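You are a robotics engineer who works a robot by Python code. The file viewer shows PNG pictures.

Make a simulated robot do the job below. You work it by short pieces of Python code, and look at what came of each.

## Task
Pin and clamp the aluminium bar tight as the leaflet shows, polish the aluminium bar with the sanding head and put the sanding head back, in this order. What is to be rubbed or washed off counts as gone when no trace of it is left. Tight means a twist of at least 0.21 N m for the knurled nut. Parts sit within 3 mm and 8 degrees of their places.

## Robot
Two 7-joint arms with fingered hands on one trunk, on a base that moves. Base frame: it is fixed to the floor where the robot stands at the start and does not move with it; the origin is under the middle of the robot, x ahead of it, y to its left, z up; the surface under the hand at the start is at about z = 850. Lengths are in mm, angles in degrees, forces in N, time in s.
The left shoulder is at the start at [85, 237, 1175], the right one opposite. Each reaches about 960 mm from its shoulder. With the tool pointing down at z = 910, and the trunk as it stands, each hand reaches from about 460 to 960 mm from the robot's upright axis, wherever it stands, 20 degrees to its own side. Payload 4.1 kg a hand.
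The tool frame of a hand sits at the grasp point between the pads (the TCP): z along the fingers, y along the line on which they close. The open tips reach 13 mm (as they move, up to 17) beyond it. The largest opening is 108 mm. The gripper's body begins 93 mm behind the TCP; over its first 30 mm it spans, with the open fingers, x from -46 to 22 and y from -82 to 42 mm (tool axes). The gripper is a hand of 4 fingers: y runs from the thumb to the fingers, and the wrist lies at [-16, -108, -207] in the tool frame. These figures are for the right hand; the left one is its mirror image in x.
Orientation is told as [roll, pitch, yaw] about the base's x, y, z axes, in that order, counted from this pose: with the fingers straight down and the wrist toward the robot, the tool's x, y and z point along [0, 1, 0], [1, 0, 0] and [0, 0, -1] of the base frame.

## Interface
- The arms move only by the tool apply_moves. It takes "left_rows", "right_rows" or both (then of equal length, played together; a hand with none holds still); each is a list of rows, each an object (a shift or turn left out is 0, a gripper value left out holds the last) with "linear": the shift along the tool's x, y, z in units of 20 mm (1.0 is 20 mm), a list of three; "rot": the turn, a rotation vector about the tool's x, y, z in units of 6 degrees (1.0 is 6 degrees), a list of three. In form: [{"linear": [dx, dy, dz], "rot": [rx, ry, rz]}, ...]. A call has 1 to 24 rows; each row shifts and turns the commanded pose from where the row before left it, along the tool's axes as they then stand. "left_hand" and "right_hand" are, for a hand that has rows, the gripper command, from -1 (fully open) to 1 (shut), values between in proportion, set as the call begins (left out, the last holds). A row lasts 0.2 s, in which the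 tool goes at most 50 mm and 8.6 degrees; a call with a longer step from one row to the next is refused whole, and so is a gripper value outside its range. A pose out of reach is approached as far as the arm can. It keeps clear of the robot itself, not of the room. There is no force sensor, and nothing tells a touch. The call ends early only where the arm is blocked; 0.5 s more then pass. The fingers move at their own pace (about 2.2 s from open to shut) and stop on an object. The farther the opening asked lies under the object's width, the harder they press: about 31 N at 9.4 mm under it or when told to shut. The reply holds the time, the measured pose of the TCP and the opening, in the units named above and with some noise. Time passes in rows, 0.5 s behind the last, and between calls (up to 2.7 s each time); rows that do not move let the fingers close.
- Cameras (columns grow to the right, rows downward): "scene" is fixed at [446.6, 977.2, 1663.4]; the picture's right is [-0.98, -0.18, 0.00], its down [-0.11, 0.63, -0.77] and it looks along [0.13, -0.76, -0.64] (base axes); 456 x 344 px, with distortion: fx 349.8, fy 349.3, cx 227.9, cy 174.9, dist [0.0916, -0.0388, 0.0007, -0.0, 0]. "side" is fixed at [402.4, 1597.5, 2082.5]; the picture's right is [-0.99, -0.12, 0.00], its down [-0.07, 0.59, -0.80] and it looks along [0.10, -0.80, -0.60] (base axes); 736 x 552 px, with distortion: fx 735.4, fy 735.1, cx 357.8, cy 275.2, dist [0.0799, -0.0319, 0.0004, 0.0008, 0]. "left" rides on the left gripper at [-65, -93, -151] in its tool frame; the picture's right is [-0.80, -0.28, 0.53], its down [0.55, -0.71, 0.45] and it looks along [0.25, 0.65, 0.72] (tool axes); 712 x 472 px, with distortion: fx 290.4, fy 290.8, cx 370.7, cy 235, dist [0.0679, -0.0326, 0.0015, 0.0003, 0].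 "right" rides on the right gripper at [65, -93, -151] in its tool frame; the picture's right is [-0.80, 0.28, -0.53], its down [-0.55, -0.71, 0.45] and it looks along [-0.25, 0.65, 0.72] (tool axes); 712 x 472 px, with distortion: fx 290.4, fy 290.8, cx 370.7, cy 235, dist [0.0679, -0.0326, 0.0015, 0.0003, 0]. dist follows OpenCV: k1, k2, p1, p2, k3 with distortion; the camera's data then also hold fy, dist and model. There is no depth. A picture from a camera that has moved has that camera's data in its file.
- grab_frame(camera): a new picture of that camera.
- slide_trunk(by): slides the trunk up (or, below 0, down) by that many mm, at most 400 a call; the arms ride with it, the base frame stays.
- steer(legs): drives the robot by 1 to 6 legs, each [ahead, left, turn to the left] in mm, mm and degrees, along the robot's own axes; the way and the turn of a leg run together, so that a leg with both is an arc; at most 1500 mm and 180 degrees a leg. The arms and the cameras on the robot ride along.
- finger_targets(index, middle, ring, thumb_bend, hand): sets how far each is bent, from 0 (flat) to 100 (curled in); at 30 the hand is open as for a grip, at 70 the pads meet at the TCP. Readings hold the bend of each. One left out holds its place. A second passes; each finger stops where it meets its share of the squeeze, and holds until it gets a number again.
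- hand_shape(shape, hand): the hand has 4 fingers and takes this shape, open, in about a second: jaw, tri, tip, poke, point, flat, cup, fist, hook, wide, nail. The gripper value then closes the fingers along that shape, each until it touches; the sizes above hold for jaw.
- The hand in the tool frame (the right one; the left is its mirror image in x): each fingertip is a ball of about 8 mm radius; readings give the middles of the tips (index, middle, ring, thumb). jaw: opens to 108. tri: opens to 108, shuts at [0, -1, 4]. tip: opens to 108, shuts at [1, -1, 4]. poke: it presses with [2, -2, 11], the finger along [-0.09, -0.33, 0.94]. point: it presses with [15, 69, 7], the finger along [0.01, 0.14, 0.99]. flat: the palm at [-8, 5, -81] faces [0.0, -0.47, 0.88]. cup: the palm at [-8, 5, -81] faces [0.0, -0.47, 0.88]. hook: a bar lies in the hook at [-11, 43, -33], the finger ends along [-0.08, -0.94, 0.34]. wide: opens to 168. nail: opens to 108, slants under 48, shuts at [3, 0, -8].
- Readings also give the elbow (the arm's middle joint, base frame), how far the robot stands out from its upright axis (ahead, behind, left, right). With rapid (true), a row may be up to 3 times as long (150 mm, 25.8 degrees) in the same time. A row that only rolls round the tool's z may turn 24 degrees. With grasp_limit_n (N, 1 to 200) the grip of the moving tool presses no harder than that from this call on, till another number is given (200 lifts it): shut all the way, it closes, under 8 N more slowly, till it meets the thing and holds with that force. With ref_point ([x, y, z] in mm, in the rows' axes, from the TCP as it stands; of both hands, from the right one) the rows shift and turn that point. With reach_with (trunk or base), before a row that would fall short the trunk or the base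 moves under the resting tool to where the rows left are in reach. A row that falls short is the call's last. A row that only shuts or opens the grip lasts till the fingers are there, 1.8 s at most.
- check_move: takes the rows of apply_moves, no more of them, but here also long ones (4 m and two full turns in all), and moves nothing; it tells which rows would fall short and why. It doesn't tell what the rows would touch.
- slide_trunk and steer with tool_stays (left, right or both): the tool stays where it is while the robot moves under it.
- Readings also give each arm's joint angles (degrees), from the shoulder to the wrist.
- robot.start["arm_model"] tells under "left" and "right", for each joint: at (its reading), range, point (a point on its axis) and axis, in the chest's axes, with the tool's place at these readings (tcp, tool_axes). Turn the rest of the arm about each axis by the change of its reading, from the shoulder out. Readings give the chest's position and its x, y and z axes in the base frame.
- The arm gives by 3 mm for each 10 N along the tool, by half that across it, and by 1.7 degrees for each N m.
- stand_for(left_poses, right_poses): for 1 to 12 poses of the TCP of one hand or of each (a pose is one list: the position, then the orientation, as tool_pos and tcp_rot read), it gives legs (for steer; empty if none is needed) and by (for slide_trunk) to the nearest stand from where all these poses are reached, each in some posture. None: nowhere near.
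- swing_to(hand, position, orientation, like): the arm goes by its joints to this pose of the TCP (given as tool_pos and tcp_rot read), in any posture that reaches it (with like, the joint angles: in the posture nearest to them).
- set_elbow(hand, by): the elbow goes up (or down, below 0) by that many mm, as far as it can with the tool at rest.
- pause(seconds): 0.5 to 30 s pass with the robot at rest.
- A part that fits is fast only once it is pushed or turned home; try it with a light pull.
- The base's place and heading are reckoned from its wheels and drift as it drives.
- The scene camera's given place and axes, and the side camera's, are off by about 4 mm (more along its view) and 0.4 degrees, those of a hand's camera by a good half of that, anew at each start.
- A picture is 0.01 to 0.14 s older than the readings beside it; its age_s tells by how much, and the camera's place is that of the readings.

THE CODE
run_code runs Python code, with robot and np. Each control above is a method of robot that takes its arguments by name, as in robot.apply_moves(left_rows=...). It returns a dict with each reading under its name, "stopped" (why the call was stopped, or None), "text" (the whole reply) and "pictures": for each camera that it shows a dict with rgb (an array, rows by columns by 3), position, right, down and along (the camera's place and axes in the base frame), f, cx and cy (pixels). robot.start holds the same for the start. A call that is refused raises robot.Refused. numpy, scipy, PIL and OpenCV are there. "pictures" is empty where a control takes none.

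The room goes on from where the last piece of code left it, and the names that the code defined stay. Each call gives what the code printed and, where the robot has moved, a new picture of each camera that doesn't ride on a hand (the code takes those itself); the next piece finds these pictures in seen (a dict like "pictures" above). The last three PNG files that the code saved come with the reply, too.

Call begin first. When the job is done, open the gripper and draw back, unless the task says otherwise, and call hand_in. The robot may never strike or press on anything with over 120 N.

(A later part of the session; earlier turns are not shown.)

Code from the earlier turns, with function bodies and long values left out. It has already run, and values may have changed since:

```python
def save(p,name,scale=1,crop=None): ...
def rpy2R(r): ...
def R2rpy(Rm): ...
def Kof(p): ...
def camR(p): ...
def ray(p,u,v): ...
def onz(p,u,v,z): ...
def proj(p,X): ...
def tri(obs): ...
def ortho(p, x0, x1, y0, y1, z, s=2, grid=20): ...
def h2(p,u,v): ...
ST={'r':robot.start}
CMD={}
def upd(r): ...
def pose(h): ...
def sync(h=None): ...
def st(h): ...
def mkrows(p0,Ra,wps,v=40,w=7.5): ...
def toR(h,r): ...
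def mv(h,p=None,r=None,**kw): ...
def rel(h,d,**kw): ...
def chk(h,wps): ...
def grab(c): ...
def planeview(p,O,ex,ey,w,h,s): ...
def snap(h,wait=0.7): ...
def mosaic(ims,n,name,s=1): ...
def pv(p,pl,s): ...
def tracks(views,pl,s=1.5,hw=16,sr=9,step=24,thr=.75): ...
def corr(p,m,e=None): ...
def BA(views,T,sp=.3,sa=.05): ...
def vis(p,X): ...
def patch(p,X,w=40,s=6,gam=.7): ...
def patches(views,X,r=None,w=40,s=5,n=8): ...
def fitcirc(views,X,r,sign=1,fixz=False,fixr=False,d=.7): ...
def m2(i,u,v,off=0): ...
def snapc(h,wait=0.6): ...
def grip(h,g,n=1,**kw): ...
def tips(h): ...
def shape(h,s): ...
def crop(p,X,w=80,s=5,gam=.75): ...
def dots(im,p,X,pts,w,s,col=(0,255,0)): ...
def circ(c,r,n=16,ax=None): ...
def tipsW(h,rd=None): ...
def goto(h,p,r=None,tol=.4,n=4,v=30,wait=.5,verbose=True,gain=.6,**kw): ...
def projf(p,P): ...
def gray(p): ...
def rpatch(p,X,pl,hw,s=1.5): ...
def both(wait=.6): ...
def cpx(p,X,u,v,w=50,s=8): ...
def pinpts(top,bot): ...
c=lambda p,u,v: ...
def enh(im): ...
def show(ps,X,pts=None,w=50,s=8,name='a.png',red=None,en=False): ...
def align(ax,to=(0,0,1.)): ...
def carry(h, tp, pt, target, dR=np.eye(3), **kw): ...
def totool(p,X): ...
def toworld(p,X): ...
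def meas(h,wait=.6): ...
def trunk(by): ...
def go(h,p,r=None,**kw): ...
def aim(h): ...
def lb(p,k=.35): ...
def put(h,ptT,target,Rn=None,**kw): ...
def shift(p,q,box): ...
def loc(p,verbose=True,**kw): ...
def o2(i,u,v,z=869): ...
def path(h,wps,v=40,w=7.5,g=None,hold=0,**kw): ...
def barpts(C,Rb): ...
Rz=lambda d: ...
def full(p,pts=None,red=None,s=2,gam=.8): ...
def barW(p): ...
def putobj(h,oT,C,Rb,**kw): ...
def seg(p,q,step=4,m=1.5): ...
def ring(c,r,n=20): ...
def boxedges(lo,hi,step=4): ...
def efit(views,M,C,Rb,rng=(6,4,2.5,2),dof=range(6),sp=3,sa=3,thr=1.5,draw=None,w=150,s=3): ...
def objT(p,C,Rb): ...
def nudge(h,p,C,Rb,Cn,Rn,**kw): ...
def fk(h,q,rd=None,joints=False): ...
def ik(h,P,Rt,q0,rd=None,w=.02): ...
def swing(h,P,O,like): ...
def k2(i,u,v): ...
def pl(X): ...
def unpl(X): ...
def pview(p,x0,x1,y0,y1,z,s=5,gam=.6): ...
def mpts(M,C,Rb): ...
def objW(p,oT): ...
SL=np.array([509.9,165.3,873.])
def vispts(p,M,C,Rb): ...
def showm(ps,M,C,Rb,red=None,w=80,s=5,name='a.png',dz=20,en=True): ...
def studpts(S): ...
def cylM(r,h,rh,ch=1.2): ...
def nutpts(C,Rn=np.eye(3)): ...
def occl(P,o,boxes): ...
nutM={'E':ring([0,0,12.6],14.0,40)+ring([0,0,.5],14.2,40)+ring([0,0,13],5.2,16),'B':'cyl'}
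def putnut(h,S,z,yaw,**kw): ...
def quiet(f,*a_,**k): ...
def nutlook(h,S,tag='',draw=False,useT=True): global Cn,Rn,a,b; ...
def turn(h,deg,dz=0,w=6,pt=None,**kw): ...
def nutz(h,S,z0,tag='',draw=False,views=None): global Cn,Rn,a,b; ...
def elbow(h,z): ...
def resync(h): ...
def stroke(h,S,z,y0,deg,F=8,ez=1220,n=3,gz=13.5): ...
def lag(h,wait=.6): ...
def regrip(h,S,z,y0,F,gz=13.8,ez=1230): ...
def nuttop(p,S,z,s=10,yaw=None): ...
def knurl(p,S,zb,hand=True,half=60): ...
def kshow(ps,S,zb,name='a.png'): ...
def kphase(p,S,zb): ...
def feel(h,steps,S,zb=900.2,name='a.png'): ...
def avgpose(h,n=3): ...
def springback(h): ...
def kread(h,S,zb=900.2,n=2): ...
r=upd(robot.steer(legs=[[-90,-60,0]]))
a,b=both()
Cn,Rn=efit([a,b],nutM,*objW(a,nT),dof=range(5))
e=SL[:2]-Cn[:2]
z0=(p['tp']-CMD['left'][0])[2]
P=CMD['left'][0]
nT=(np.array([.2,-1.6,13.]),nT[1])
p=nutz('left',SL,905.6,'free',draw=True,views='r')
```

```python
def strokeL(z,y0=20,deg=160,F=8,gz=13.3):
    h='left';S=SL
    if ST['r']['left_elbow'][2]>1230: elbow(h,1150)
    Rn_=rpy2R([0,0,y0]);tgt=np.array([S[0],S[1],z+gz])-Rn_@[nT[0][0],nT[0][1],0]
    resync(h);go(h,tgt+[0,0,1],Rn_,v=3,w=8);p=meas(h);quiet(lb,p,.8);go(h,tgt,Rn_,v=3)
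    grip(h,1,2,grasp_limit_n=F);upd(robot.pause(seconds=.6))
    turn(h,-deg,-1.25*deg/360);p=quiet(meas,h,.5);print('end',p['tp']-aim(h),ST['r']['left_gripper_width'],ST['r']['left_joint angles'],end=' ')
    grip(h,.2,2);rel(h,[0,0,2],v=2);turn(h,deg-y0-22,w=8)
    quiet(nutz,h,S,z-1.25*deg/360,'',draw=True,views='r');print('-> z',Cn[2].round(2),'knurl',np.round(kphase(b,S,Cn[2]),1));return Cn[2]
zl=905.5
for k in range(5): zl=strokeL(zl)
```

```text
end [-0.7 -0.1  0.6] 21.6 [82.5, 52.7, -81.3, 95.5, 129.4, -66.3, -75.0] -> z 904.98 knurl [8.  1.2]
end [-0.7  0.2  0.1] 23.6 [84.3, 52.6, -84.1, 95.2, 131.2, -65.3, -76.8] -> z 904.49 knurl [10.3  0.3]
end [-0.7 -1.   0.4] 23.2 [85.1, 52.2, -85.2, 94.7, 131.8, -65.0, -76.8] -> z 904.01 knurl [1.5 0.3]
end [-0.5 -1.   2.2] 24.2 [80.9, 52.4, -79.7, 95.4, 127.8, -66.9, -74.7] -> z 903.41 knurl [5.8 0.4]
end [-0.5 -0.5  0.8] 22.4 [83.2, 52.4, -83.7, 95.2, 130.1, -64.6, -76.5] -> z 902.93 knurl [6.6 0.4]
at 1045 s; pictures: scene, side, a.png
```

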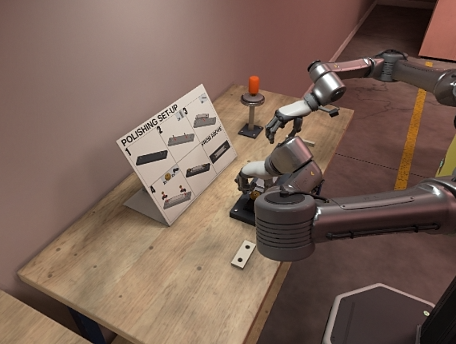

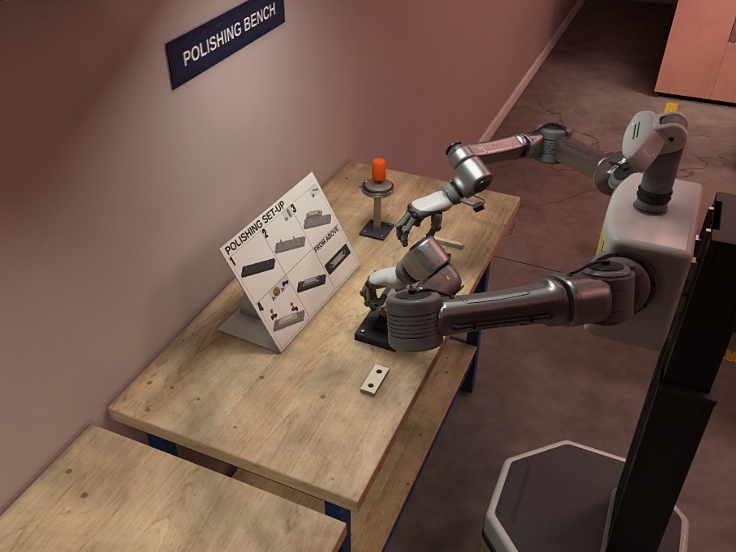

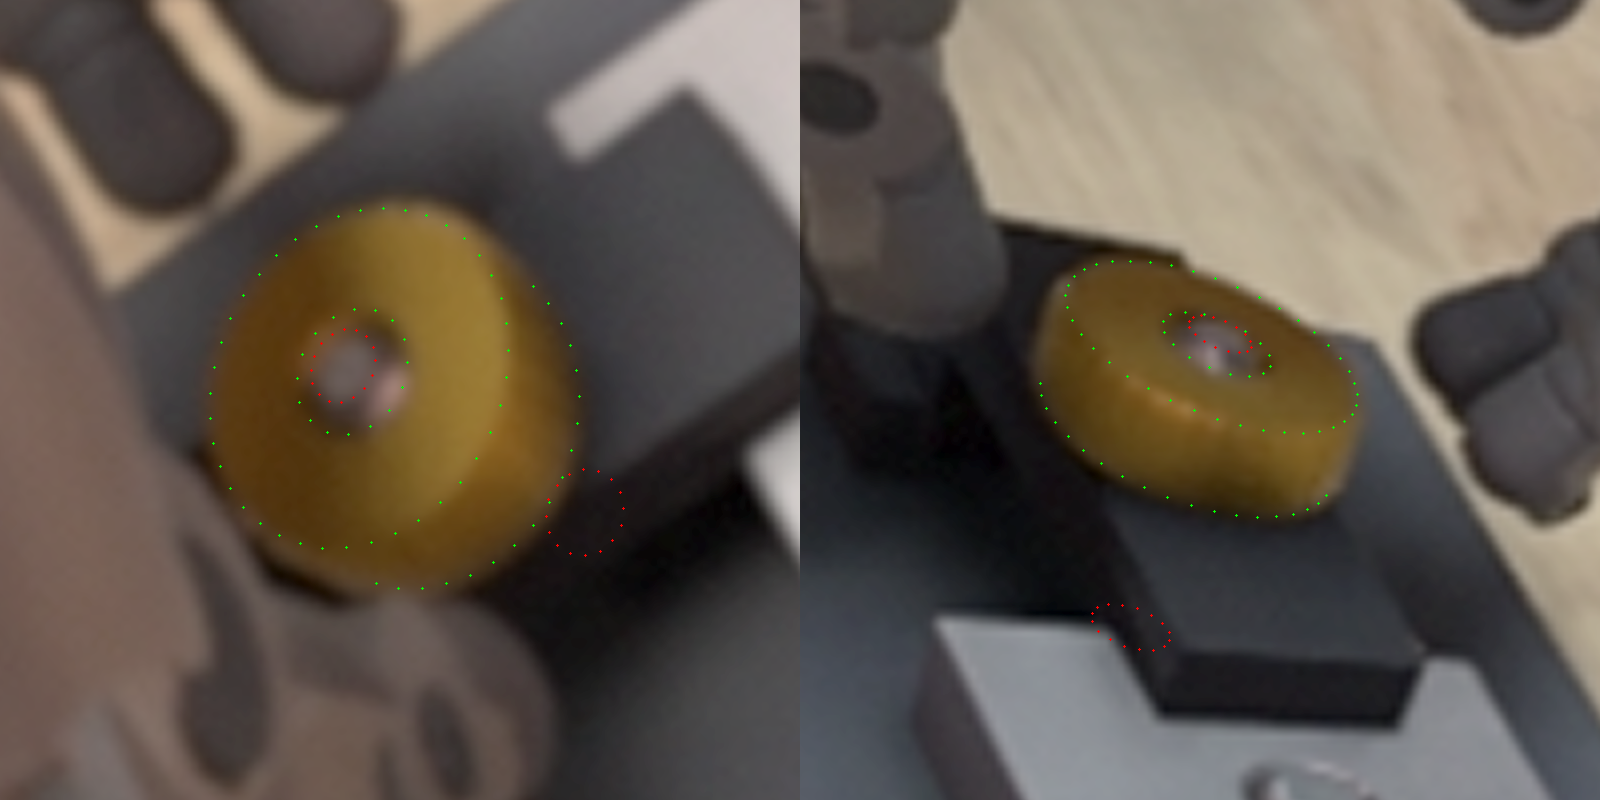

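```python
print(zl, nT)
print(st('left')); print(st('right'))
```

```text
902.9322672261236 (array([ 0.2, -1.6, 13. ]), array([[ 0.,  1.,  0.],
       [ 1., -0., -0.],
       [-0.,  0., -1.]]))
left t 1045.0 pos [511.7, 164.1, 918.9] rot [0.0, -0.5, -21.9] w 43.8 bend [54.0, 54.0, 95.0, 53.0] | cmd [510.9 164.9 919. ] [  0.   0. -22.] 
   q [79.3, 58.2, -94.9, 129.7, 35.9, -70.1, 99.2] elb [424.1, 552.1, 1214.1]
None
right t 1045.0 pos [451.6, -59.7, 974.2] rot [0.1, -15.2, 19.9] w 42.8 bend [53.0, 54.0, 95.0, 53.0] | cmd [455. -60. 975.] [ -0. -15.  20.] 
   q [55.5, 61.6, -48.6, 114.6, -121.8, 51.1, -149.4] elb [81.8, -378.7, 1128.9]
None
at 1045 s; pictures: none, as the robot has not moved
```

```python
for i in range(3):
    zl=strokeL(zl)
```

```text
end [-0.4 -1.   0.4] 22.6 [83.1, 51.6, -84.6, 94.2, 130.6, -64.5, -77.6] -> z 902.58 knurl [6.8 0.4]
end [-0.6 -0.7  0.5] 22.5 [85.1, 52.1, -86.7, 95.0, 131.8, -63.4, -77.9] -> z 901.86 knurl [8.5 0.4]
end [-0.3 -0.6  0.8] 22.7 [83.7, 51.8, -85.4, 94.4, 131.0, -63.9, -77.5] -> z 901.47 knurl [2.2 0.6]
at 1101 s; pictures: scene, side, a.png
```

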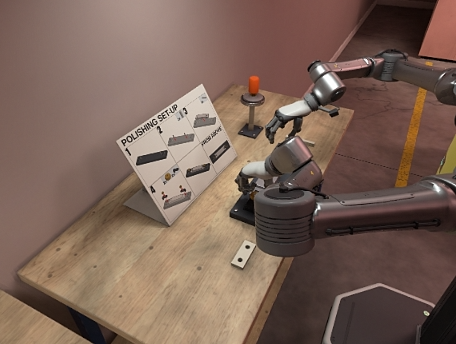

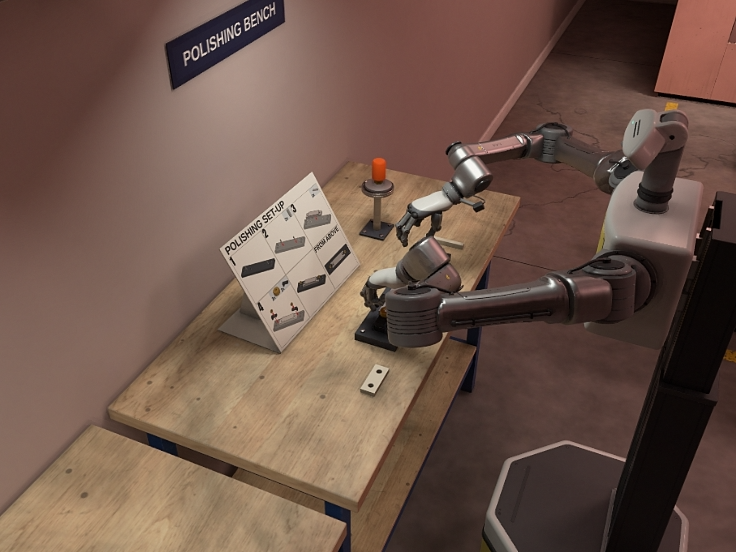

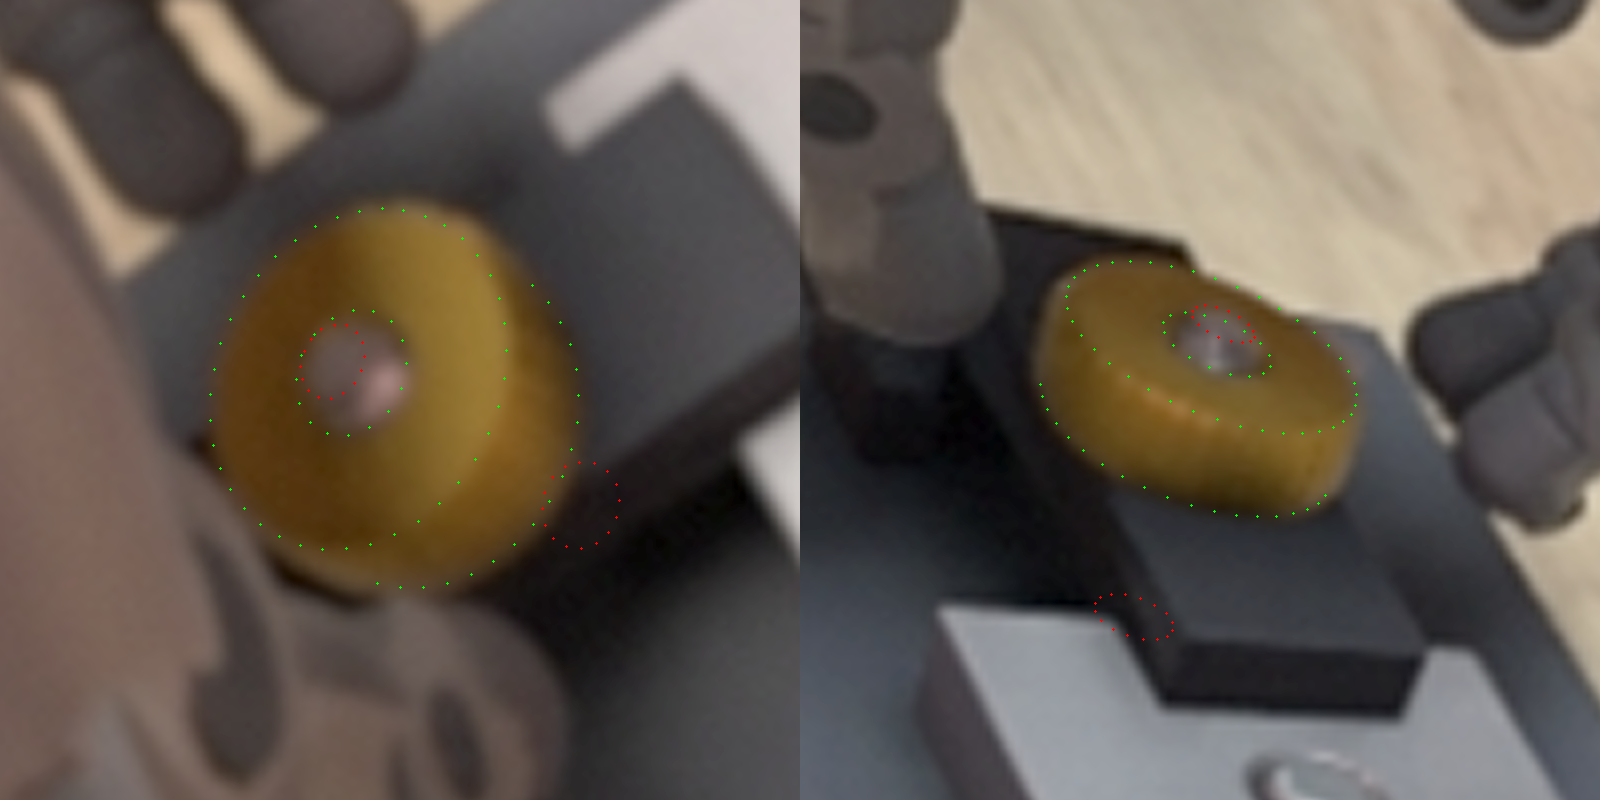

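```python
for i in range(2):
    zl=strokeL(zl)
```

```text
end [-1.4 -0.6  0.3] 19.9 [83.8, 52.0, -85.4, 94.5, 131.6, -63.9, -78.0] -> z 901.17 knurl [2.2 0.5]
end [ 6.4 -5.1  0.4] 18.0 [84.1, 51.8, -85.2, 94.1, 131.0, -63.6, -77.9] -> z 901.1 knurl [9.8 0.5]
at 1139 s; pictures: scene, side, a.png
```

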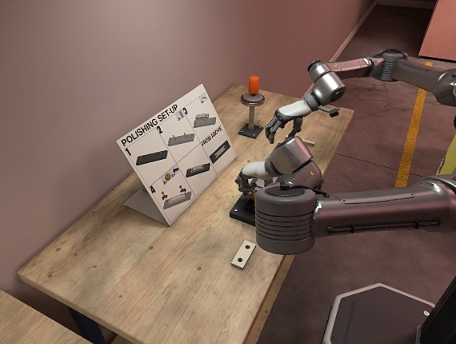

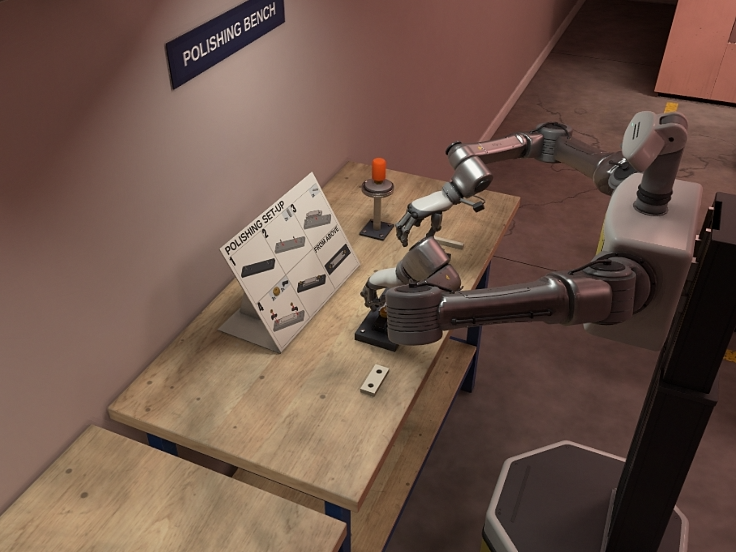

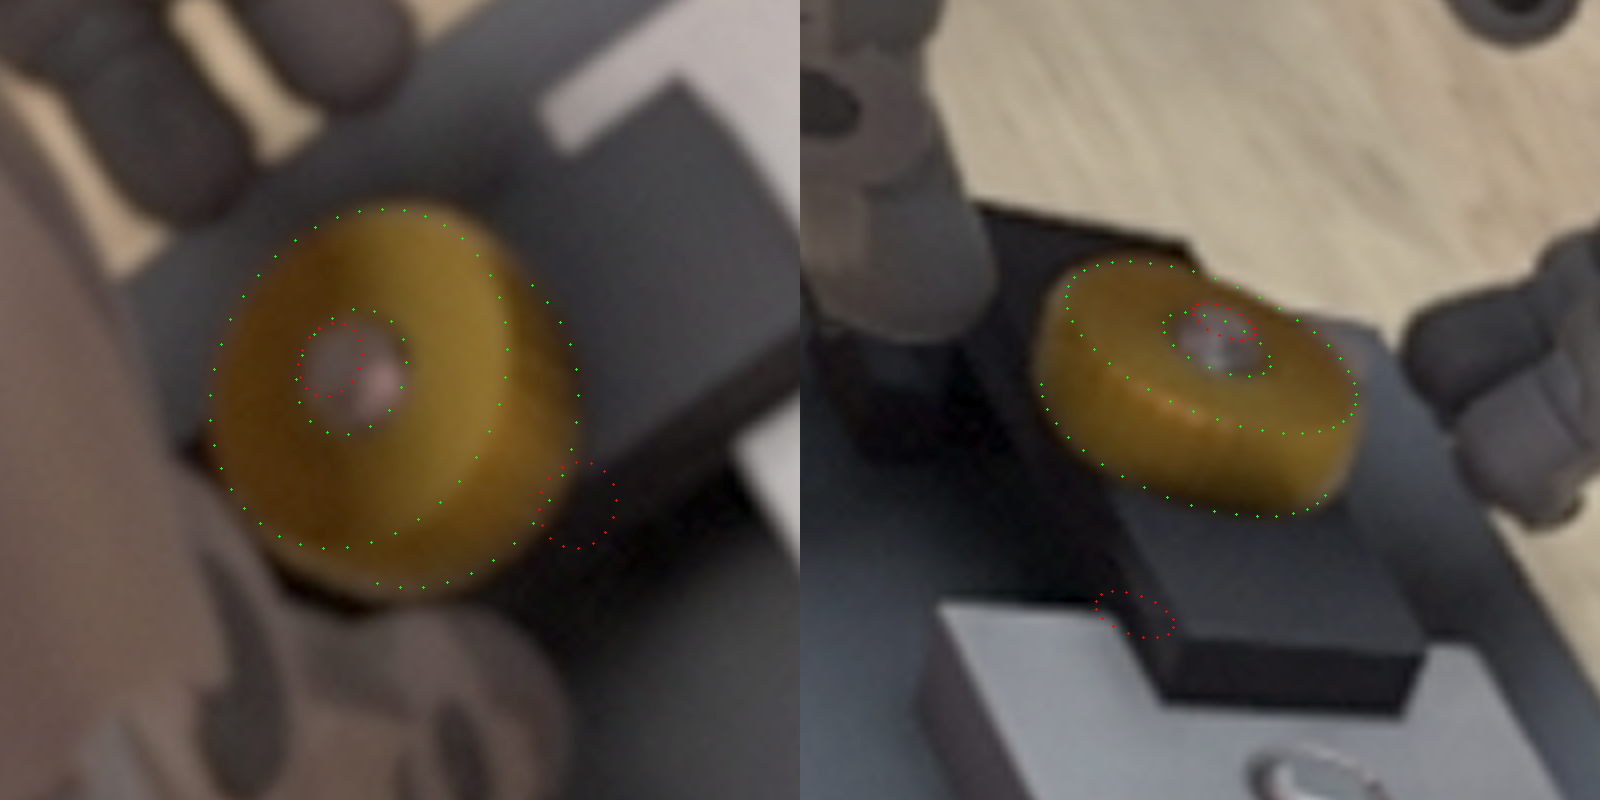

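```python
h='left'
regrip(h,SL,900.6,10,18,gz=12.0,ez=1150)
print(ST['r']['left_gripper_width'])
ps=feel(h,[0,6,6,6,6,6],SL)
springback(h)
```

```text
22.5
0 knurl 9.0 (0.3) lag [-0.17, -0.24, -0.34] dp [ 0.8 -0.4 -0.2] tcpz 912.1 w 22.5 [[-9.9, 15.6, 4.9], [9.6, 21.4, 5.5], [1.4, -22.6, 3.3]]
6 knurl 4.8 (0.2) lag [-0.21, -0.12, -0.15] dp [ 0.4 -1.2 -0.3] tcpz 912.0 w 22.2 [[-8.5, 15.2, 3.5], [10.2, 19.4, 3.2], [0.2, -22.3, 3.2]]
12 knurl 1.3 (0.5) lag [-0.18, -0.25, 0.22] dp [-0.  -2.1 -0.3] tcpz 912.0 w 21.7 [[-8.5, 15.2, 3.5], [8.2, 18.2, 3.4], [0.2, -22.3, 3.2]]
18 knurl 11.4 (0.4) lag [-0.18, -0.06, 0.32] dp [-0.5 -2.7 -0.4] tcpz 912.0 w 21.8 [[-8.5, 15.2, 3.5], [10.2, 16.8, 2.6], [0.2, -22.3, 3.2]]
24 knurl 10.5 (0.6) lag [-0.08, 0.16, 0.16] dp [-0.5 -1.2 -0.4] tcpz 911.9 w 21.0 [[-8.5, 15.2, 3.5], [8.4, 17.0, 2.8], [0.2, -22.3, 3.2]]
30 knurl 2.5 (0.2) lag [-0.31, 0.19, 0.44] dp [-0.1 -0.5 -0.5] tcpz 911.9 w 21.6 [[-9.1, 15.8, 3.9], [8.4, 17.0, 2.8], [0.2, -22.3, 3.2]]
loaded-free: rot [0.041, -0.005, 0.374] pos [-0.45, -0.31, -0.39] -> torque 0.22 dq [-0.1 -0.2  0.   0.  -0.1 -0.3  0.3]
at 1160 s; pictures: scene, side, a.png
```

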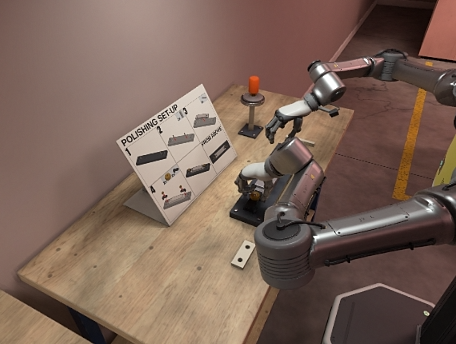

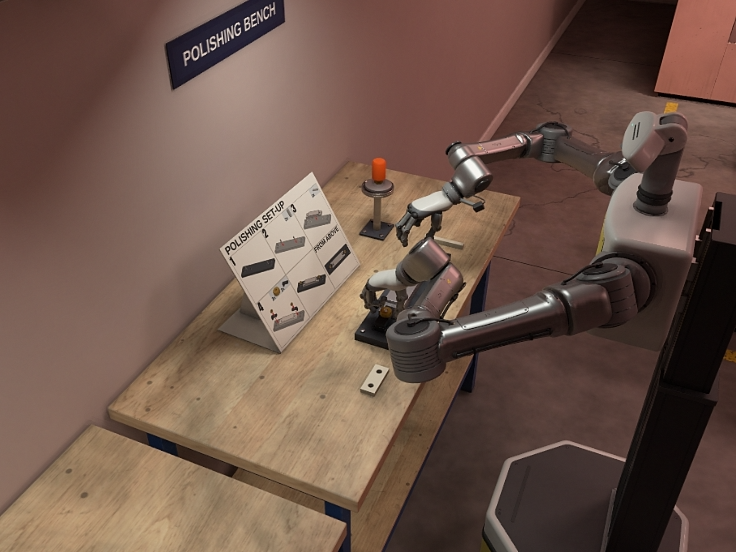

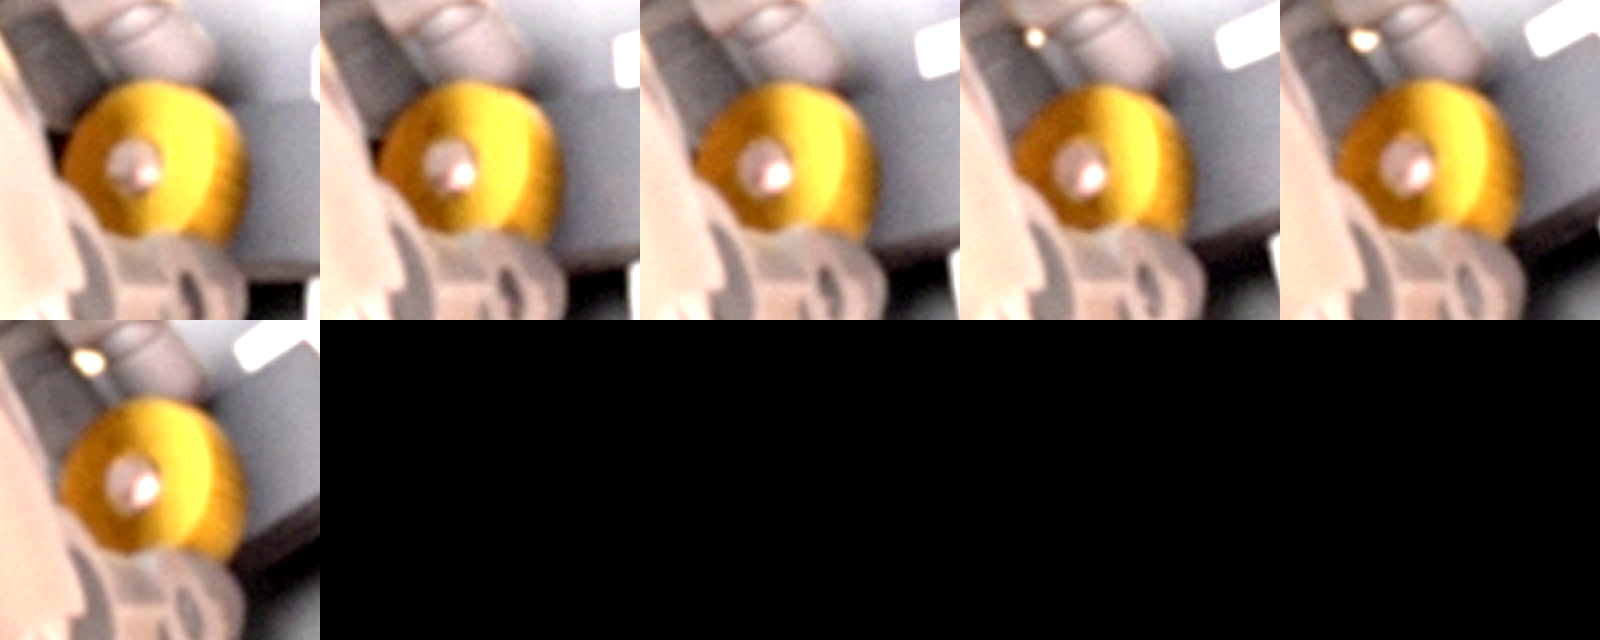

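```python
for k in range(2):
    turn(h,30,w=6)
    regrip(h,SL,900.6,5,200,gz=11.6,ez=1150)
    print(ST['r']['left_gripper_width'])
    ps=feel(h,[0,8,8,8,6],SL)
    springback(h)
```

```text
18.2
0 knurl 11.1 (0.5) lag [-0.03, 0.02, 0.1] dp [-0.6  0.1  1.6] tcpz 913.2 w 18.0 [[-8.8, 16.6, 4.6], [11.2, 15.0, 4.3], [0.7, -21.5, 3.2]]
8 knurl 4.8 (0.8) lag [0.22, 0.25, 0.56] dp [-0.8 -0.3  1.6] tcpz 913.1 w 17.7 [[-7.8, 15.0, 4.1], [11.2, 15.0, 4.3], [0.7, -21.5, 3.2]]
16 knurl 2.7 (0.2) lag [0.22, -0.01, 0.38] dp [-0.5 -1.4  1.8] tcpz 913.3 w 15.9 [[-9.2, 14.3, 4.4], [9.8, 15.4, 4.4], [0.7, -21.5, 3.2]]
24 knurl 3.4 (0.7) lag [0.22, -0.09, 0.62] dp [-0.9 -2.1  1.8] tcpz 913.3 w 15.9 [[-7.8, 13.4, 4.1], [9.2, 16.3, 3.8], [0.7, -21.5, 3.2]]
30 knurl 4.6 (1.1) lag [0.2, -0.15, 0.49] dp [-0.8 -1.2  1.8] tcpz 913.3 w 16.2 [[-7.6, 15.2, 3.8], [9.2, 14.1, 4.8], [0.7, -21.5, 3.2]]
loaded-free: rot [-0.02, -0.066, 0.512] pos [-0.68, -0.13, 0.94] -> torque 0.3 dq [ 0.  -0.1  0.   0.1  0.  -0.4  0.6]
18.3
0 knurl 9.5 (0.3) lag [-0.07, -0.31, -0.0] dp [ 0.2 -2.4 -0. ] tcpz 912.4 w 18.3 [[-11.0, 13.1, 3.6], [6.2, 17.5, 3.3], [1.0, -22.1, 1.8]]
8 knurl 7.0 (0.4) lag [0.03, -0.03, 0.33] dp [-0.5 -3.5 -0.2] tcpz 912.3 w 19.2 [[-10.3, 13.7, 3.9], [13.1, 14.8, 3.1], [0.9, -21.0, 1.4]]
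16 knurl 1.6 (0.6) lag [-0.1, -0.12, 0.74] dp [-0.2 -1.4 -0.2] tcpz 912.3 w 19.3 [[-10.0, 14.5, 3.9], [8.9, 16.3, 2.4], [0.5, -22.3, 2.4]]
24 knurl 7.9 (0.6) lag [-0.12, -0.14, 0.55] dp [-0.6 -1.9 -0.2] tcpz 912.3 w 18.4 [[-11.4, 13.9, 4.3], [13.0, 14.6, 2.5], [0.3, -22.3, 2.1]]
30 knurl 10.3 (0.8) lag [0.2, 0.1, 0.4] dp [-0.7 -1.6 -0.1] tcpz 912.4 w 18.8 [[-9.1, 14.7, 3.8], [12.2, 13.8, 2.9], [0.3, -22.3, 2.1]]
loaded-free: rot [-0.077, -0.042, 0.252] pos [-0.49, -0.07, -0.16] -> torque 0.15 dq [ 0.  -0.1  0.   0.  -0.2 -0.2  0.3]
at 1198 s; pictures: scene, side, a.png
```

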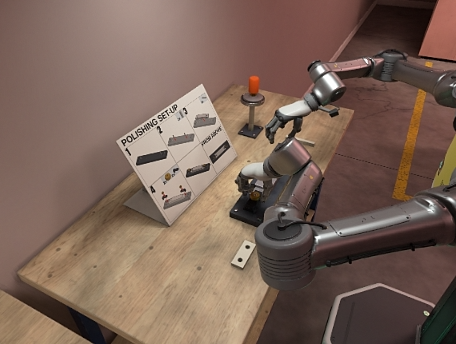

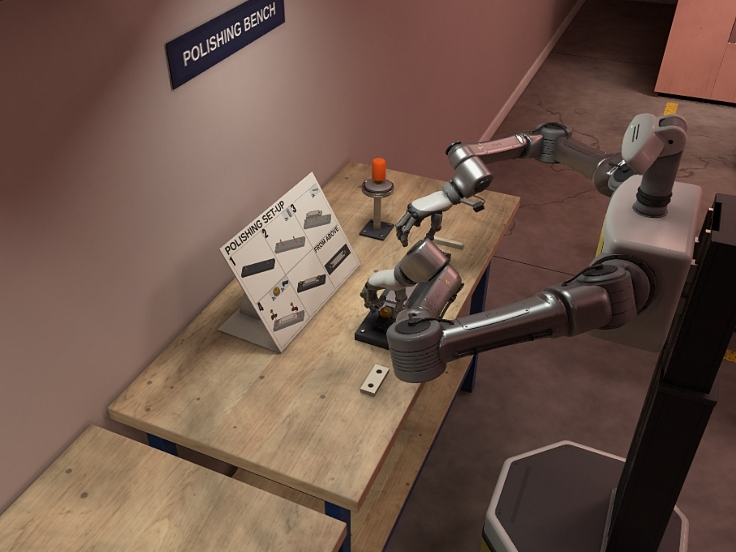

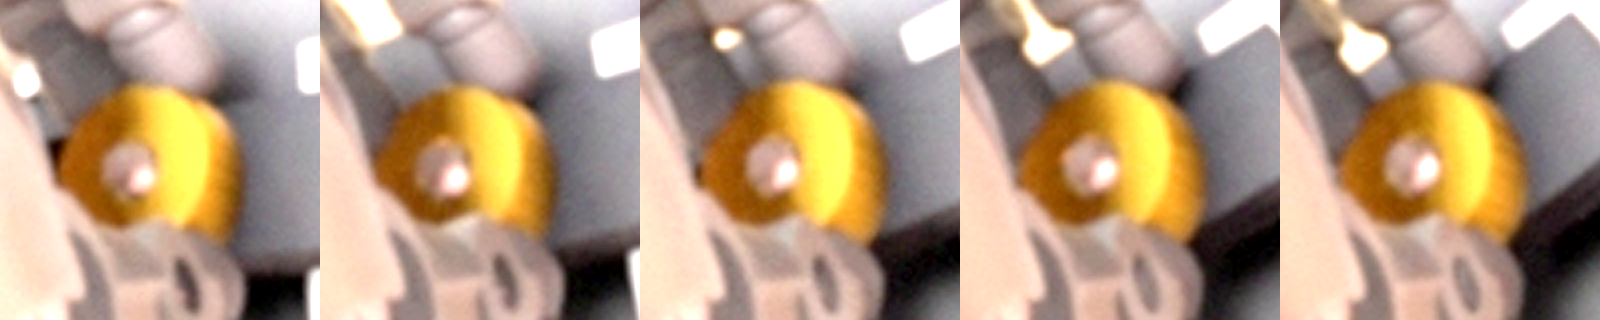

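```python
resync('left')
rel('left',[0,0,70],v=15)
go('left',[540,400,1000],[0,-15,-40],v=30)
st('left')
resync('right')
print(chk('right',[([SL[0],SL[1],975],[0,0,0]),([SL[0],SL[1],912],[0,0,0]),([SL[0],SL[1],912],[0,0,-70])]))
```

```text
left t 1202.6 pos [541.8, 399.3, 997.4] rot [0.0, -15.3, -40.2] w 43.1 bend [54.0, 54.0, 95.0, 54.0] | cmd [ 540.  400. 1000.] [  0. -15. -40.] 
   q [47.6, 103.4, -69.7, 134.0, 31.0, -21.5, 65.5] elb [214.4, 763.0, 1273.0]
every row is in reach
right fingertips at the last pose, as now bent (base frame): [[529.0, 142.0, 908.0], [510.0, 135.0, 908.0], [482.0, 163.0, 973.0], [498.0, 192.0, 910.0]]
{'stopped': None, 'text': 'every row is in reach\nright fingertips at the last pose, as now bent (base frame): [[529.0, 142.0, 908.0], [510.0, 135.0, 908.0], [482.0, 163.0, 973.0], [498.0, 192.0, 910.0]]', 'every row is in reach': '', 'right fingertips at the last pose, as now bent (base frame)': [[529.0, 142.0, 908.0], [510.0, 135.0, 908.0], [482.0, 163.0, 973.0], [498.0, 192.0, 910.0]], 'pictures': {}}
at 1203 s; pictures: scene, side
```

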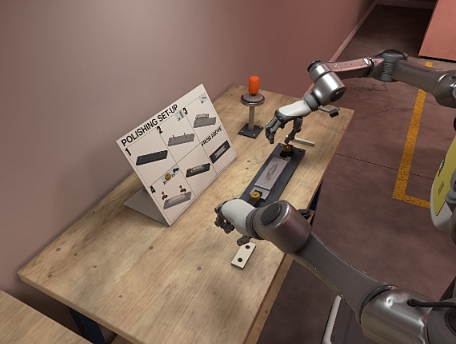

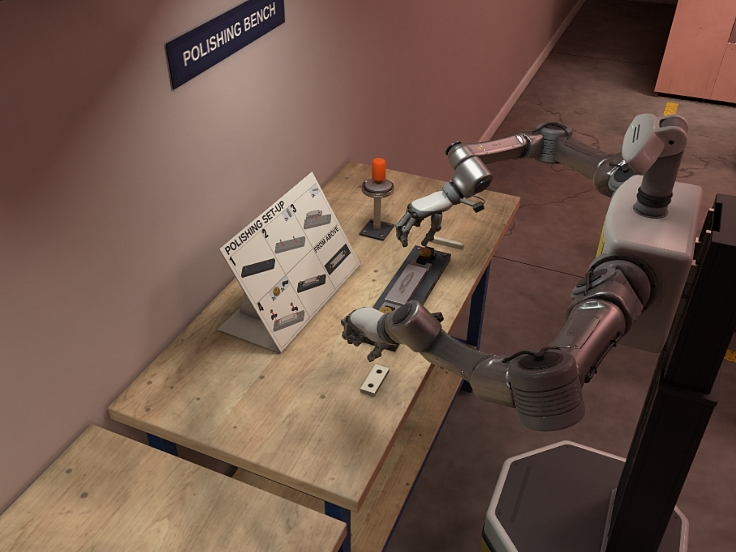

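```python
go('left',[560,470,1000],[0,-15,-30],v=30)
h='right'
nT=(np.array([.1,1.5,13.5]),nT[1])
go(h,[455,-60,1000],[0,0,10],v=20)
go(h,[SL[0],SL[1],990],[0,0,0],v=30)
resync(h)
go(h,[SL[0]-1.5,SL[1],922],[0,0,0],v=15)
p=meas(h);lb(p,.8)
st(h)
for y in (0,-25,-25):
    if y: turn(h,y,w=6)
    print(R2rpy(CMD[h][1])[2].round(),kread(h,SL,900.6,3))
p=meas(h);save(enh(crop(p,[SL[0],SL[1],907],40,8)),'a.png',1)
```

```text
true-cmd [ 1.5 -1.3  0.6] bias [ 1.2 -1.1  0.5]
right t 1210.8 pos [509.3, 163.3, 923.4] rot [-0.1, -0.2, -0.1] w 42.8 bend [53.0, 54.0, 95.0, 53.0] | cmd [508.4 165.3 922. ] [0. 0. 0.] 
   q [78.4, 22.7, -64.2, 93.3, -133.3, 82.5, -113.4] elb [282.4, -166.3, 1128.1]
0.0 [(6.0, 1.3), (5.7, 1.5), (6.3, 1.1)]
-25.0 [(6.6, 1.1), (7.1, 0.9), (7.4, 0.9)]
-50.0 [(5.0, 5.0), (5.4, 4.0), (5.2, 4.2)]
at 1219 s; pictures: scene, side, a.png
```

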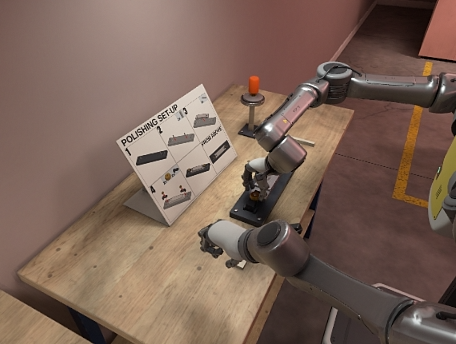

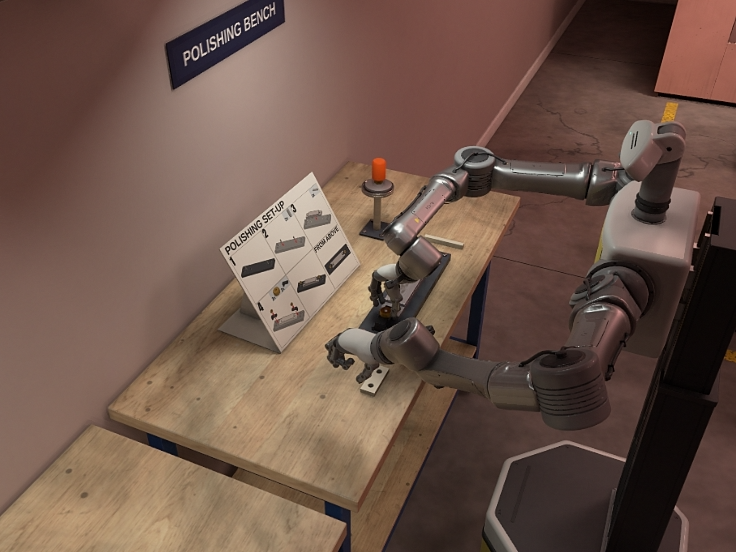

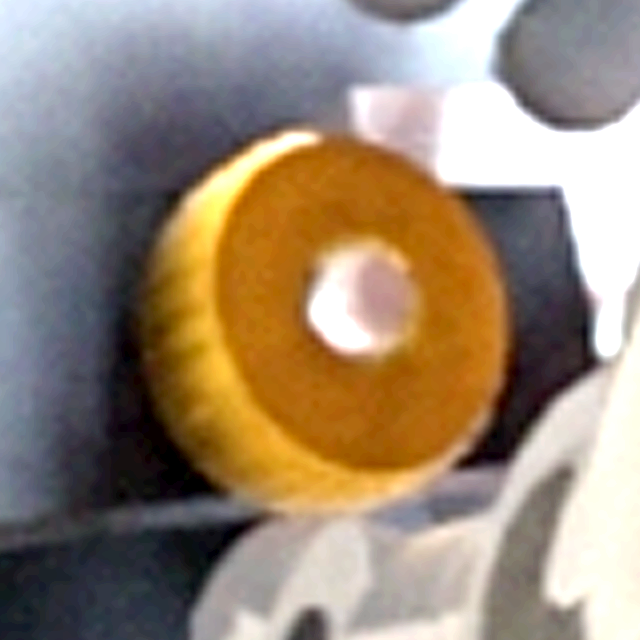

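```python
def tight(h,S,y0=-8,steps=[0,5,5,5,5,5,5],gz=11.8,zb=900.6):
    turn(h,y0-R2rpy(CMD[h][1])[2],w=6)
    regrip(h,S,zb,y0,200,gz=gz,ez=1200)
    ps=feel(h,steps,S,zb)
    springback(h)
    go(h,np.r_[aim(h)[:2],922],v=3)
    turn(h,-50-R2rpy(CMD[h][1])[2],w=6)
    print(kread(h,S,zb,3))
tight('right',SL)
```

```text
0 knurl 5.4 (3.2) lag [0.15, 0.29, -0.02] dp [-0.6  0.8 -0.4] tcpz 912.4 w 20.8 [[11.2, 17.1, 4.0], [-8.8, 18.8, 3.9], [-1.5, -19.3, 2.1]]
5 knurl 5.9 (0.9) lag [0.22, 0.32, 0.21] dp [-0.3  0.8 -0. ] tcpz 912.8 w 20.2 [[11.2, 17.1, 4.0], [-8.8, 18.8, 3.9], [-1.0, -20.5, 2.8]]
10 knurl 3.9 (3.3) lag [0.23, 0.31, 0.68] dp [-0.   1.6 -0.5] tcpz 912.3 w 19.7 [[9.0, 16.7, 4.3], [-8.8, 18.8, 3.9], [-1.0, -18.6, 3.0]]
15 knurl 3.4 (2.5) lag [0.36, 0.29, 0.64] dp [-0.1  1.4  0. ] tcpz 912.8 w 19.7 [[9.0, 16.7, 4.3], [-8.8, 18.8, 3.9], [-0.5, -20.4, 3.3]]
20 knurl 10.8 (3.4) lag [0.23, -0.03, 0.51] dp [ 0.   1.1 -0.4] tcpz 912.4 w 19.7 [[9.0, 16.7, 4.3], [-8.8, 18.8, 3.9], [-0.5, -20.4, 3.3]]
25 knurl 7.5 (4.1) lag [0.31, -0.16, 0.89] dp [ 0.1  1.1 -0.2] tcpz 912.6 w 19.1 [[9.0, 16.7, 4.3], [-8.8, 18.8, 3.9], [-0.5, -20.4, 3.3]]
30 knurl 5.8 (6.1) lag [0.29, 0.17, 0.15] dp [ 0.5  1.6 -0.1] tcpz 912.7 w 18.7 [[10.4, 16.0, 3.8], [-8.8, 18.8, 3.9], [-1.5, -20.3, 3.3]]
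loaded-free: rot [0.068, -0.169, 0.449] pos [1.25, 1.37, -0.01] -> torque 0.26 dq [ 0.   0.1 -0.1  0.2 -0.2 -0.3 -0.2]
[(5.8, 6.3), (6.0, 6.6), (6.1, 5.3)]
at 1245 s; pictures: scene, side, a.png
```

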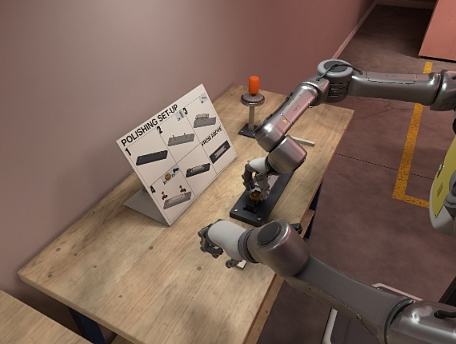

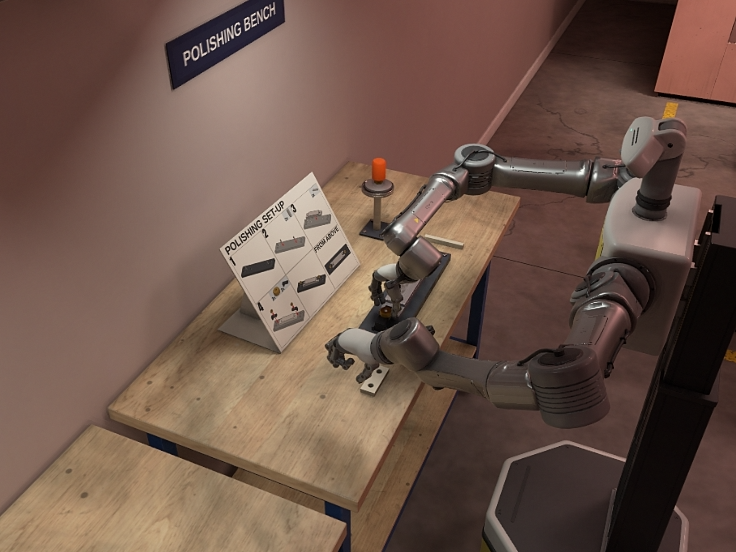

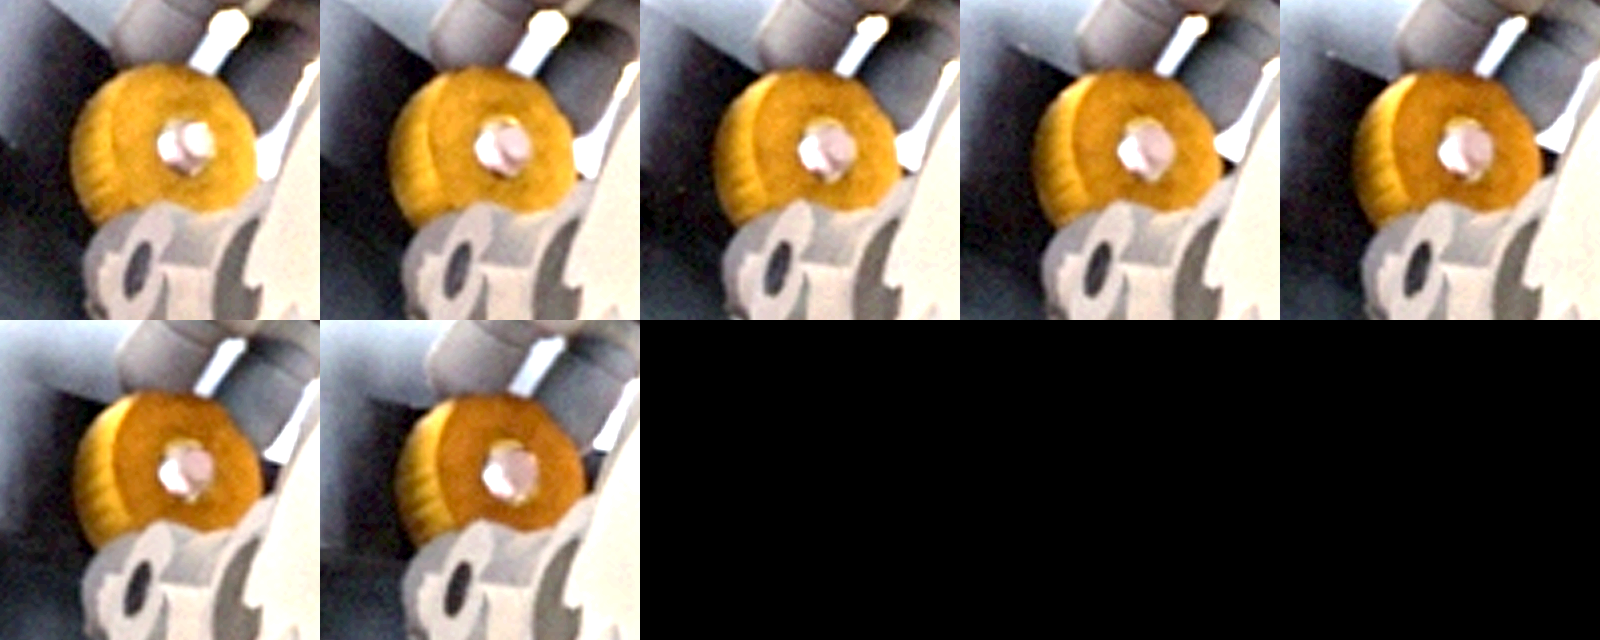

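```python
tight('right',SL)
tight('right',SL)
```

```text
0 knurl 7.0 (2.1) lag [-0.19, -0.24, -0.2] dp [ 0.5  0.2 -0.2] tcpz 912.2 w 18.5 [[9.0, 16.2, 4.0], [-8.8, 17.1, 4.8], [-1.2, -19.7, 3.2]]
5 knurl 7.5 (1.5) lag [-0.29, -0.24, 0.38] dp [ 0.4 -0.2 -0.2] tcpz 912.2 w 19.1 [[10.6, 17.3, 4.9], [-9.1, 17.4, 3.8], [-0.9, -20.2, 1.7]]
10 knurl 6.0 (2.4) lag [0.0, -0.14, 0.34] dp [ 0.5 -0.3 -0.1] tcpz 912.3 w 18.7 [[10.5, 16.8, 3.5], [-9.1, 17.4, 3.8], [-0.9, -20.2, 1.7]]
15 knurl 5.7 (3.7) lag [-0.2, -0.22, 0.46] dp [ 0.7  1.4 -0. ] tcpz 912.4 w 19.0 [[10.4, 16.4, 4.1], [-10.7, 18.3, 4.7], [-0.9, -20.2, 1.7]]
20 knurl 5.8 (3.2) lag [-0.4, -0.49, 0.51] dp [ 1.2  1.6 -0. ] tcpz 912.4 w 19.1 [[10.4, 16.4, 4.1], [-10.2, 20.0, 4.9], [-0.9, -20.2, 1.7]]
25 knurl 5.1 (5.0) lag [-0.36, -0.43, 0.75] dp [1.5 1.4 0. ] tcpz 912.5 w 18.6 [[10.3, 15.2, 2.6], [-8.0, 19.1, 5.4], [-0.5, -20.0, 2.6]]
30 knurl 5.5 (3.0) lag [-0.06, -0.42, 0.43] dp [2.1 2.1 0.2] tcpz 912.6 w 18.7 [[8.6, 15.0, 4.5], [-8.2, 19.2, 5.3], [-1.4, -20.0, 2.0]]
loaded-free: rot [0.112, -0.454, 0.464] pos [3.07, 3.51, 0.08] -> torque 0.27 dq [ 0.1 -0.1  0.1 -0.2 -0.1 -0.1  0.3]
[(5.1, 5.0), (5.5, 4.4), (5.4, 5.2)]
0 knurl 5.9 (2.9) lag [0.04, -0.31, -0.32] dp [-0.  -0.3 -0.1] tcpz 912.0 w 19.0 [[9.0, 18.5, 3.9], [-12.6, 15.8, 4.2], [-1.0, -18.5, 2.2]]
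5 knurl 5.7 (2.7) lag [0.3, -0.32, 0.07] dp [ 0.5 -0.8 -0.4] tcpz 911.8 w 19.2 [[10.3, 17.5, 4.3], [-11.3, 17.6, 4.7], [-0.6, -20.8, 2.3]]
10 knurl 5.4 (1.6) lag [0.04, -0.27, 0.08] dp [ 0.4 -1.3  0.1] tcpz 912.2 w 19.2 [[10.9, 16.3, 4.3], [-8.7, 17.7, 4.6], [-0.6, -20.8, 2.3]]
15 knurl 4.8 (3.5) lag [0.36, -0.23, -0.05] dp [0.7 0.3 0.1] tcpz 912.2 w 19.5 [[10.9, 16.3, 4.3], [-9.0, 17.7, 5.2], [-0.6, -20.8, 2.3]]
20 knurl 4.9 (4.2) lag [0.14, -0.45, 0.44] dp [1.5 0.9 0.3] tcpz 912.4 w 19.3 [[11.1, 14.4, 4.6], [-9.4, 19.5, 3.6], [-0.6, -20.8, 2.3]]
25 knurl 4.6 (5.1) lag [0.02, -0.16, 0.23] dp [ 0.7 -0.6  0.5] tcpz 912.6 w 18.7 [[10.2, 14.5, 4.3], [-8.8, 17.7, 4.0], [-0.6, -20.8, 2.3]]
30 knurl 4.9 (5.7) lag [0.14, -0.16, 0.25] dp [ 1.1 -0.4  0.5] tcpz 912.6 w 19.2 [[11.8, 15.8, 4.2], [-8.5, 18.8, 4.1], [-0.6, -20.8, 2.3]]
loaded-free: rot [-0.052, -0.13, 0.133] pos [1.33, 0.58, 0.04] -> torque 0.08 dq [ 0.   0.   0.   0.  -0.1 -0.1  0. ]
[(4.8, 6.1), (5.0, 7.1), (4.6, 6.7)]
at 1299 s; pictures: scene, side, a.png
```

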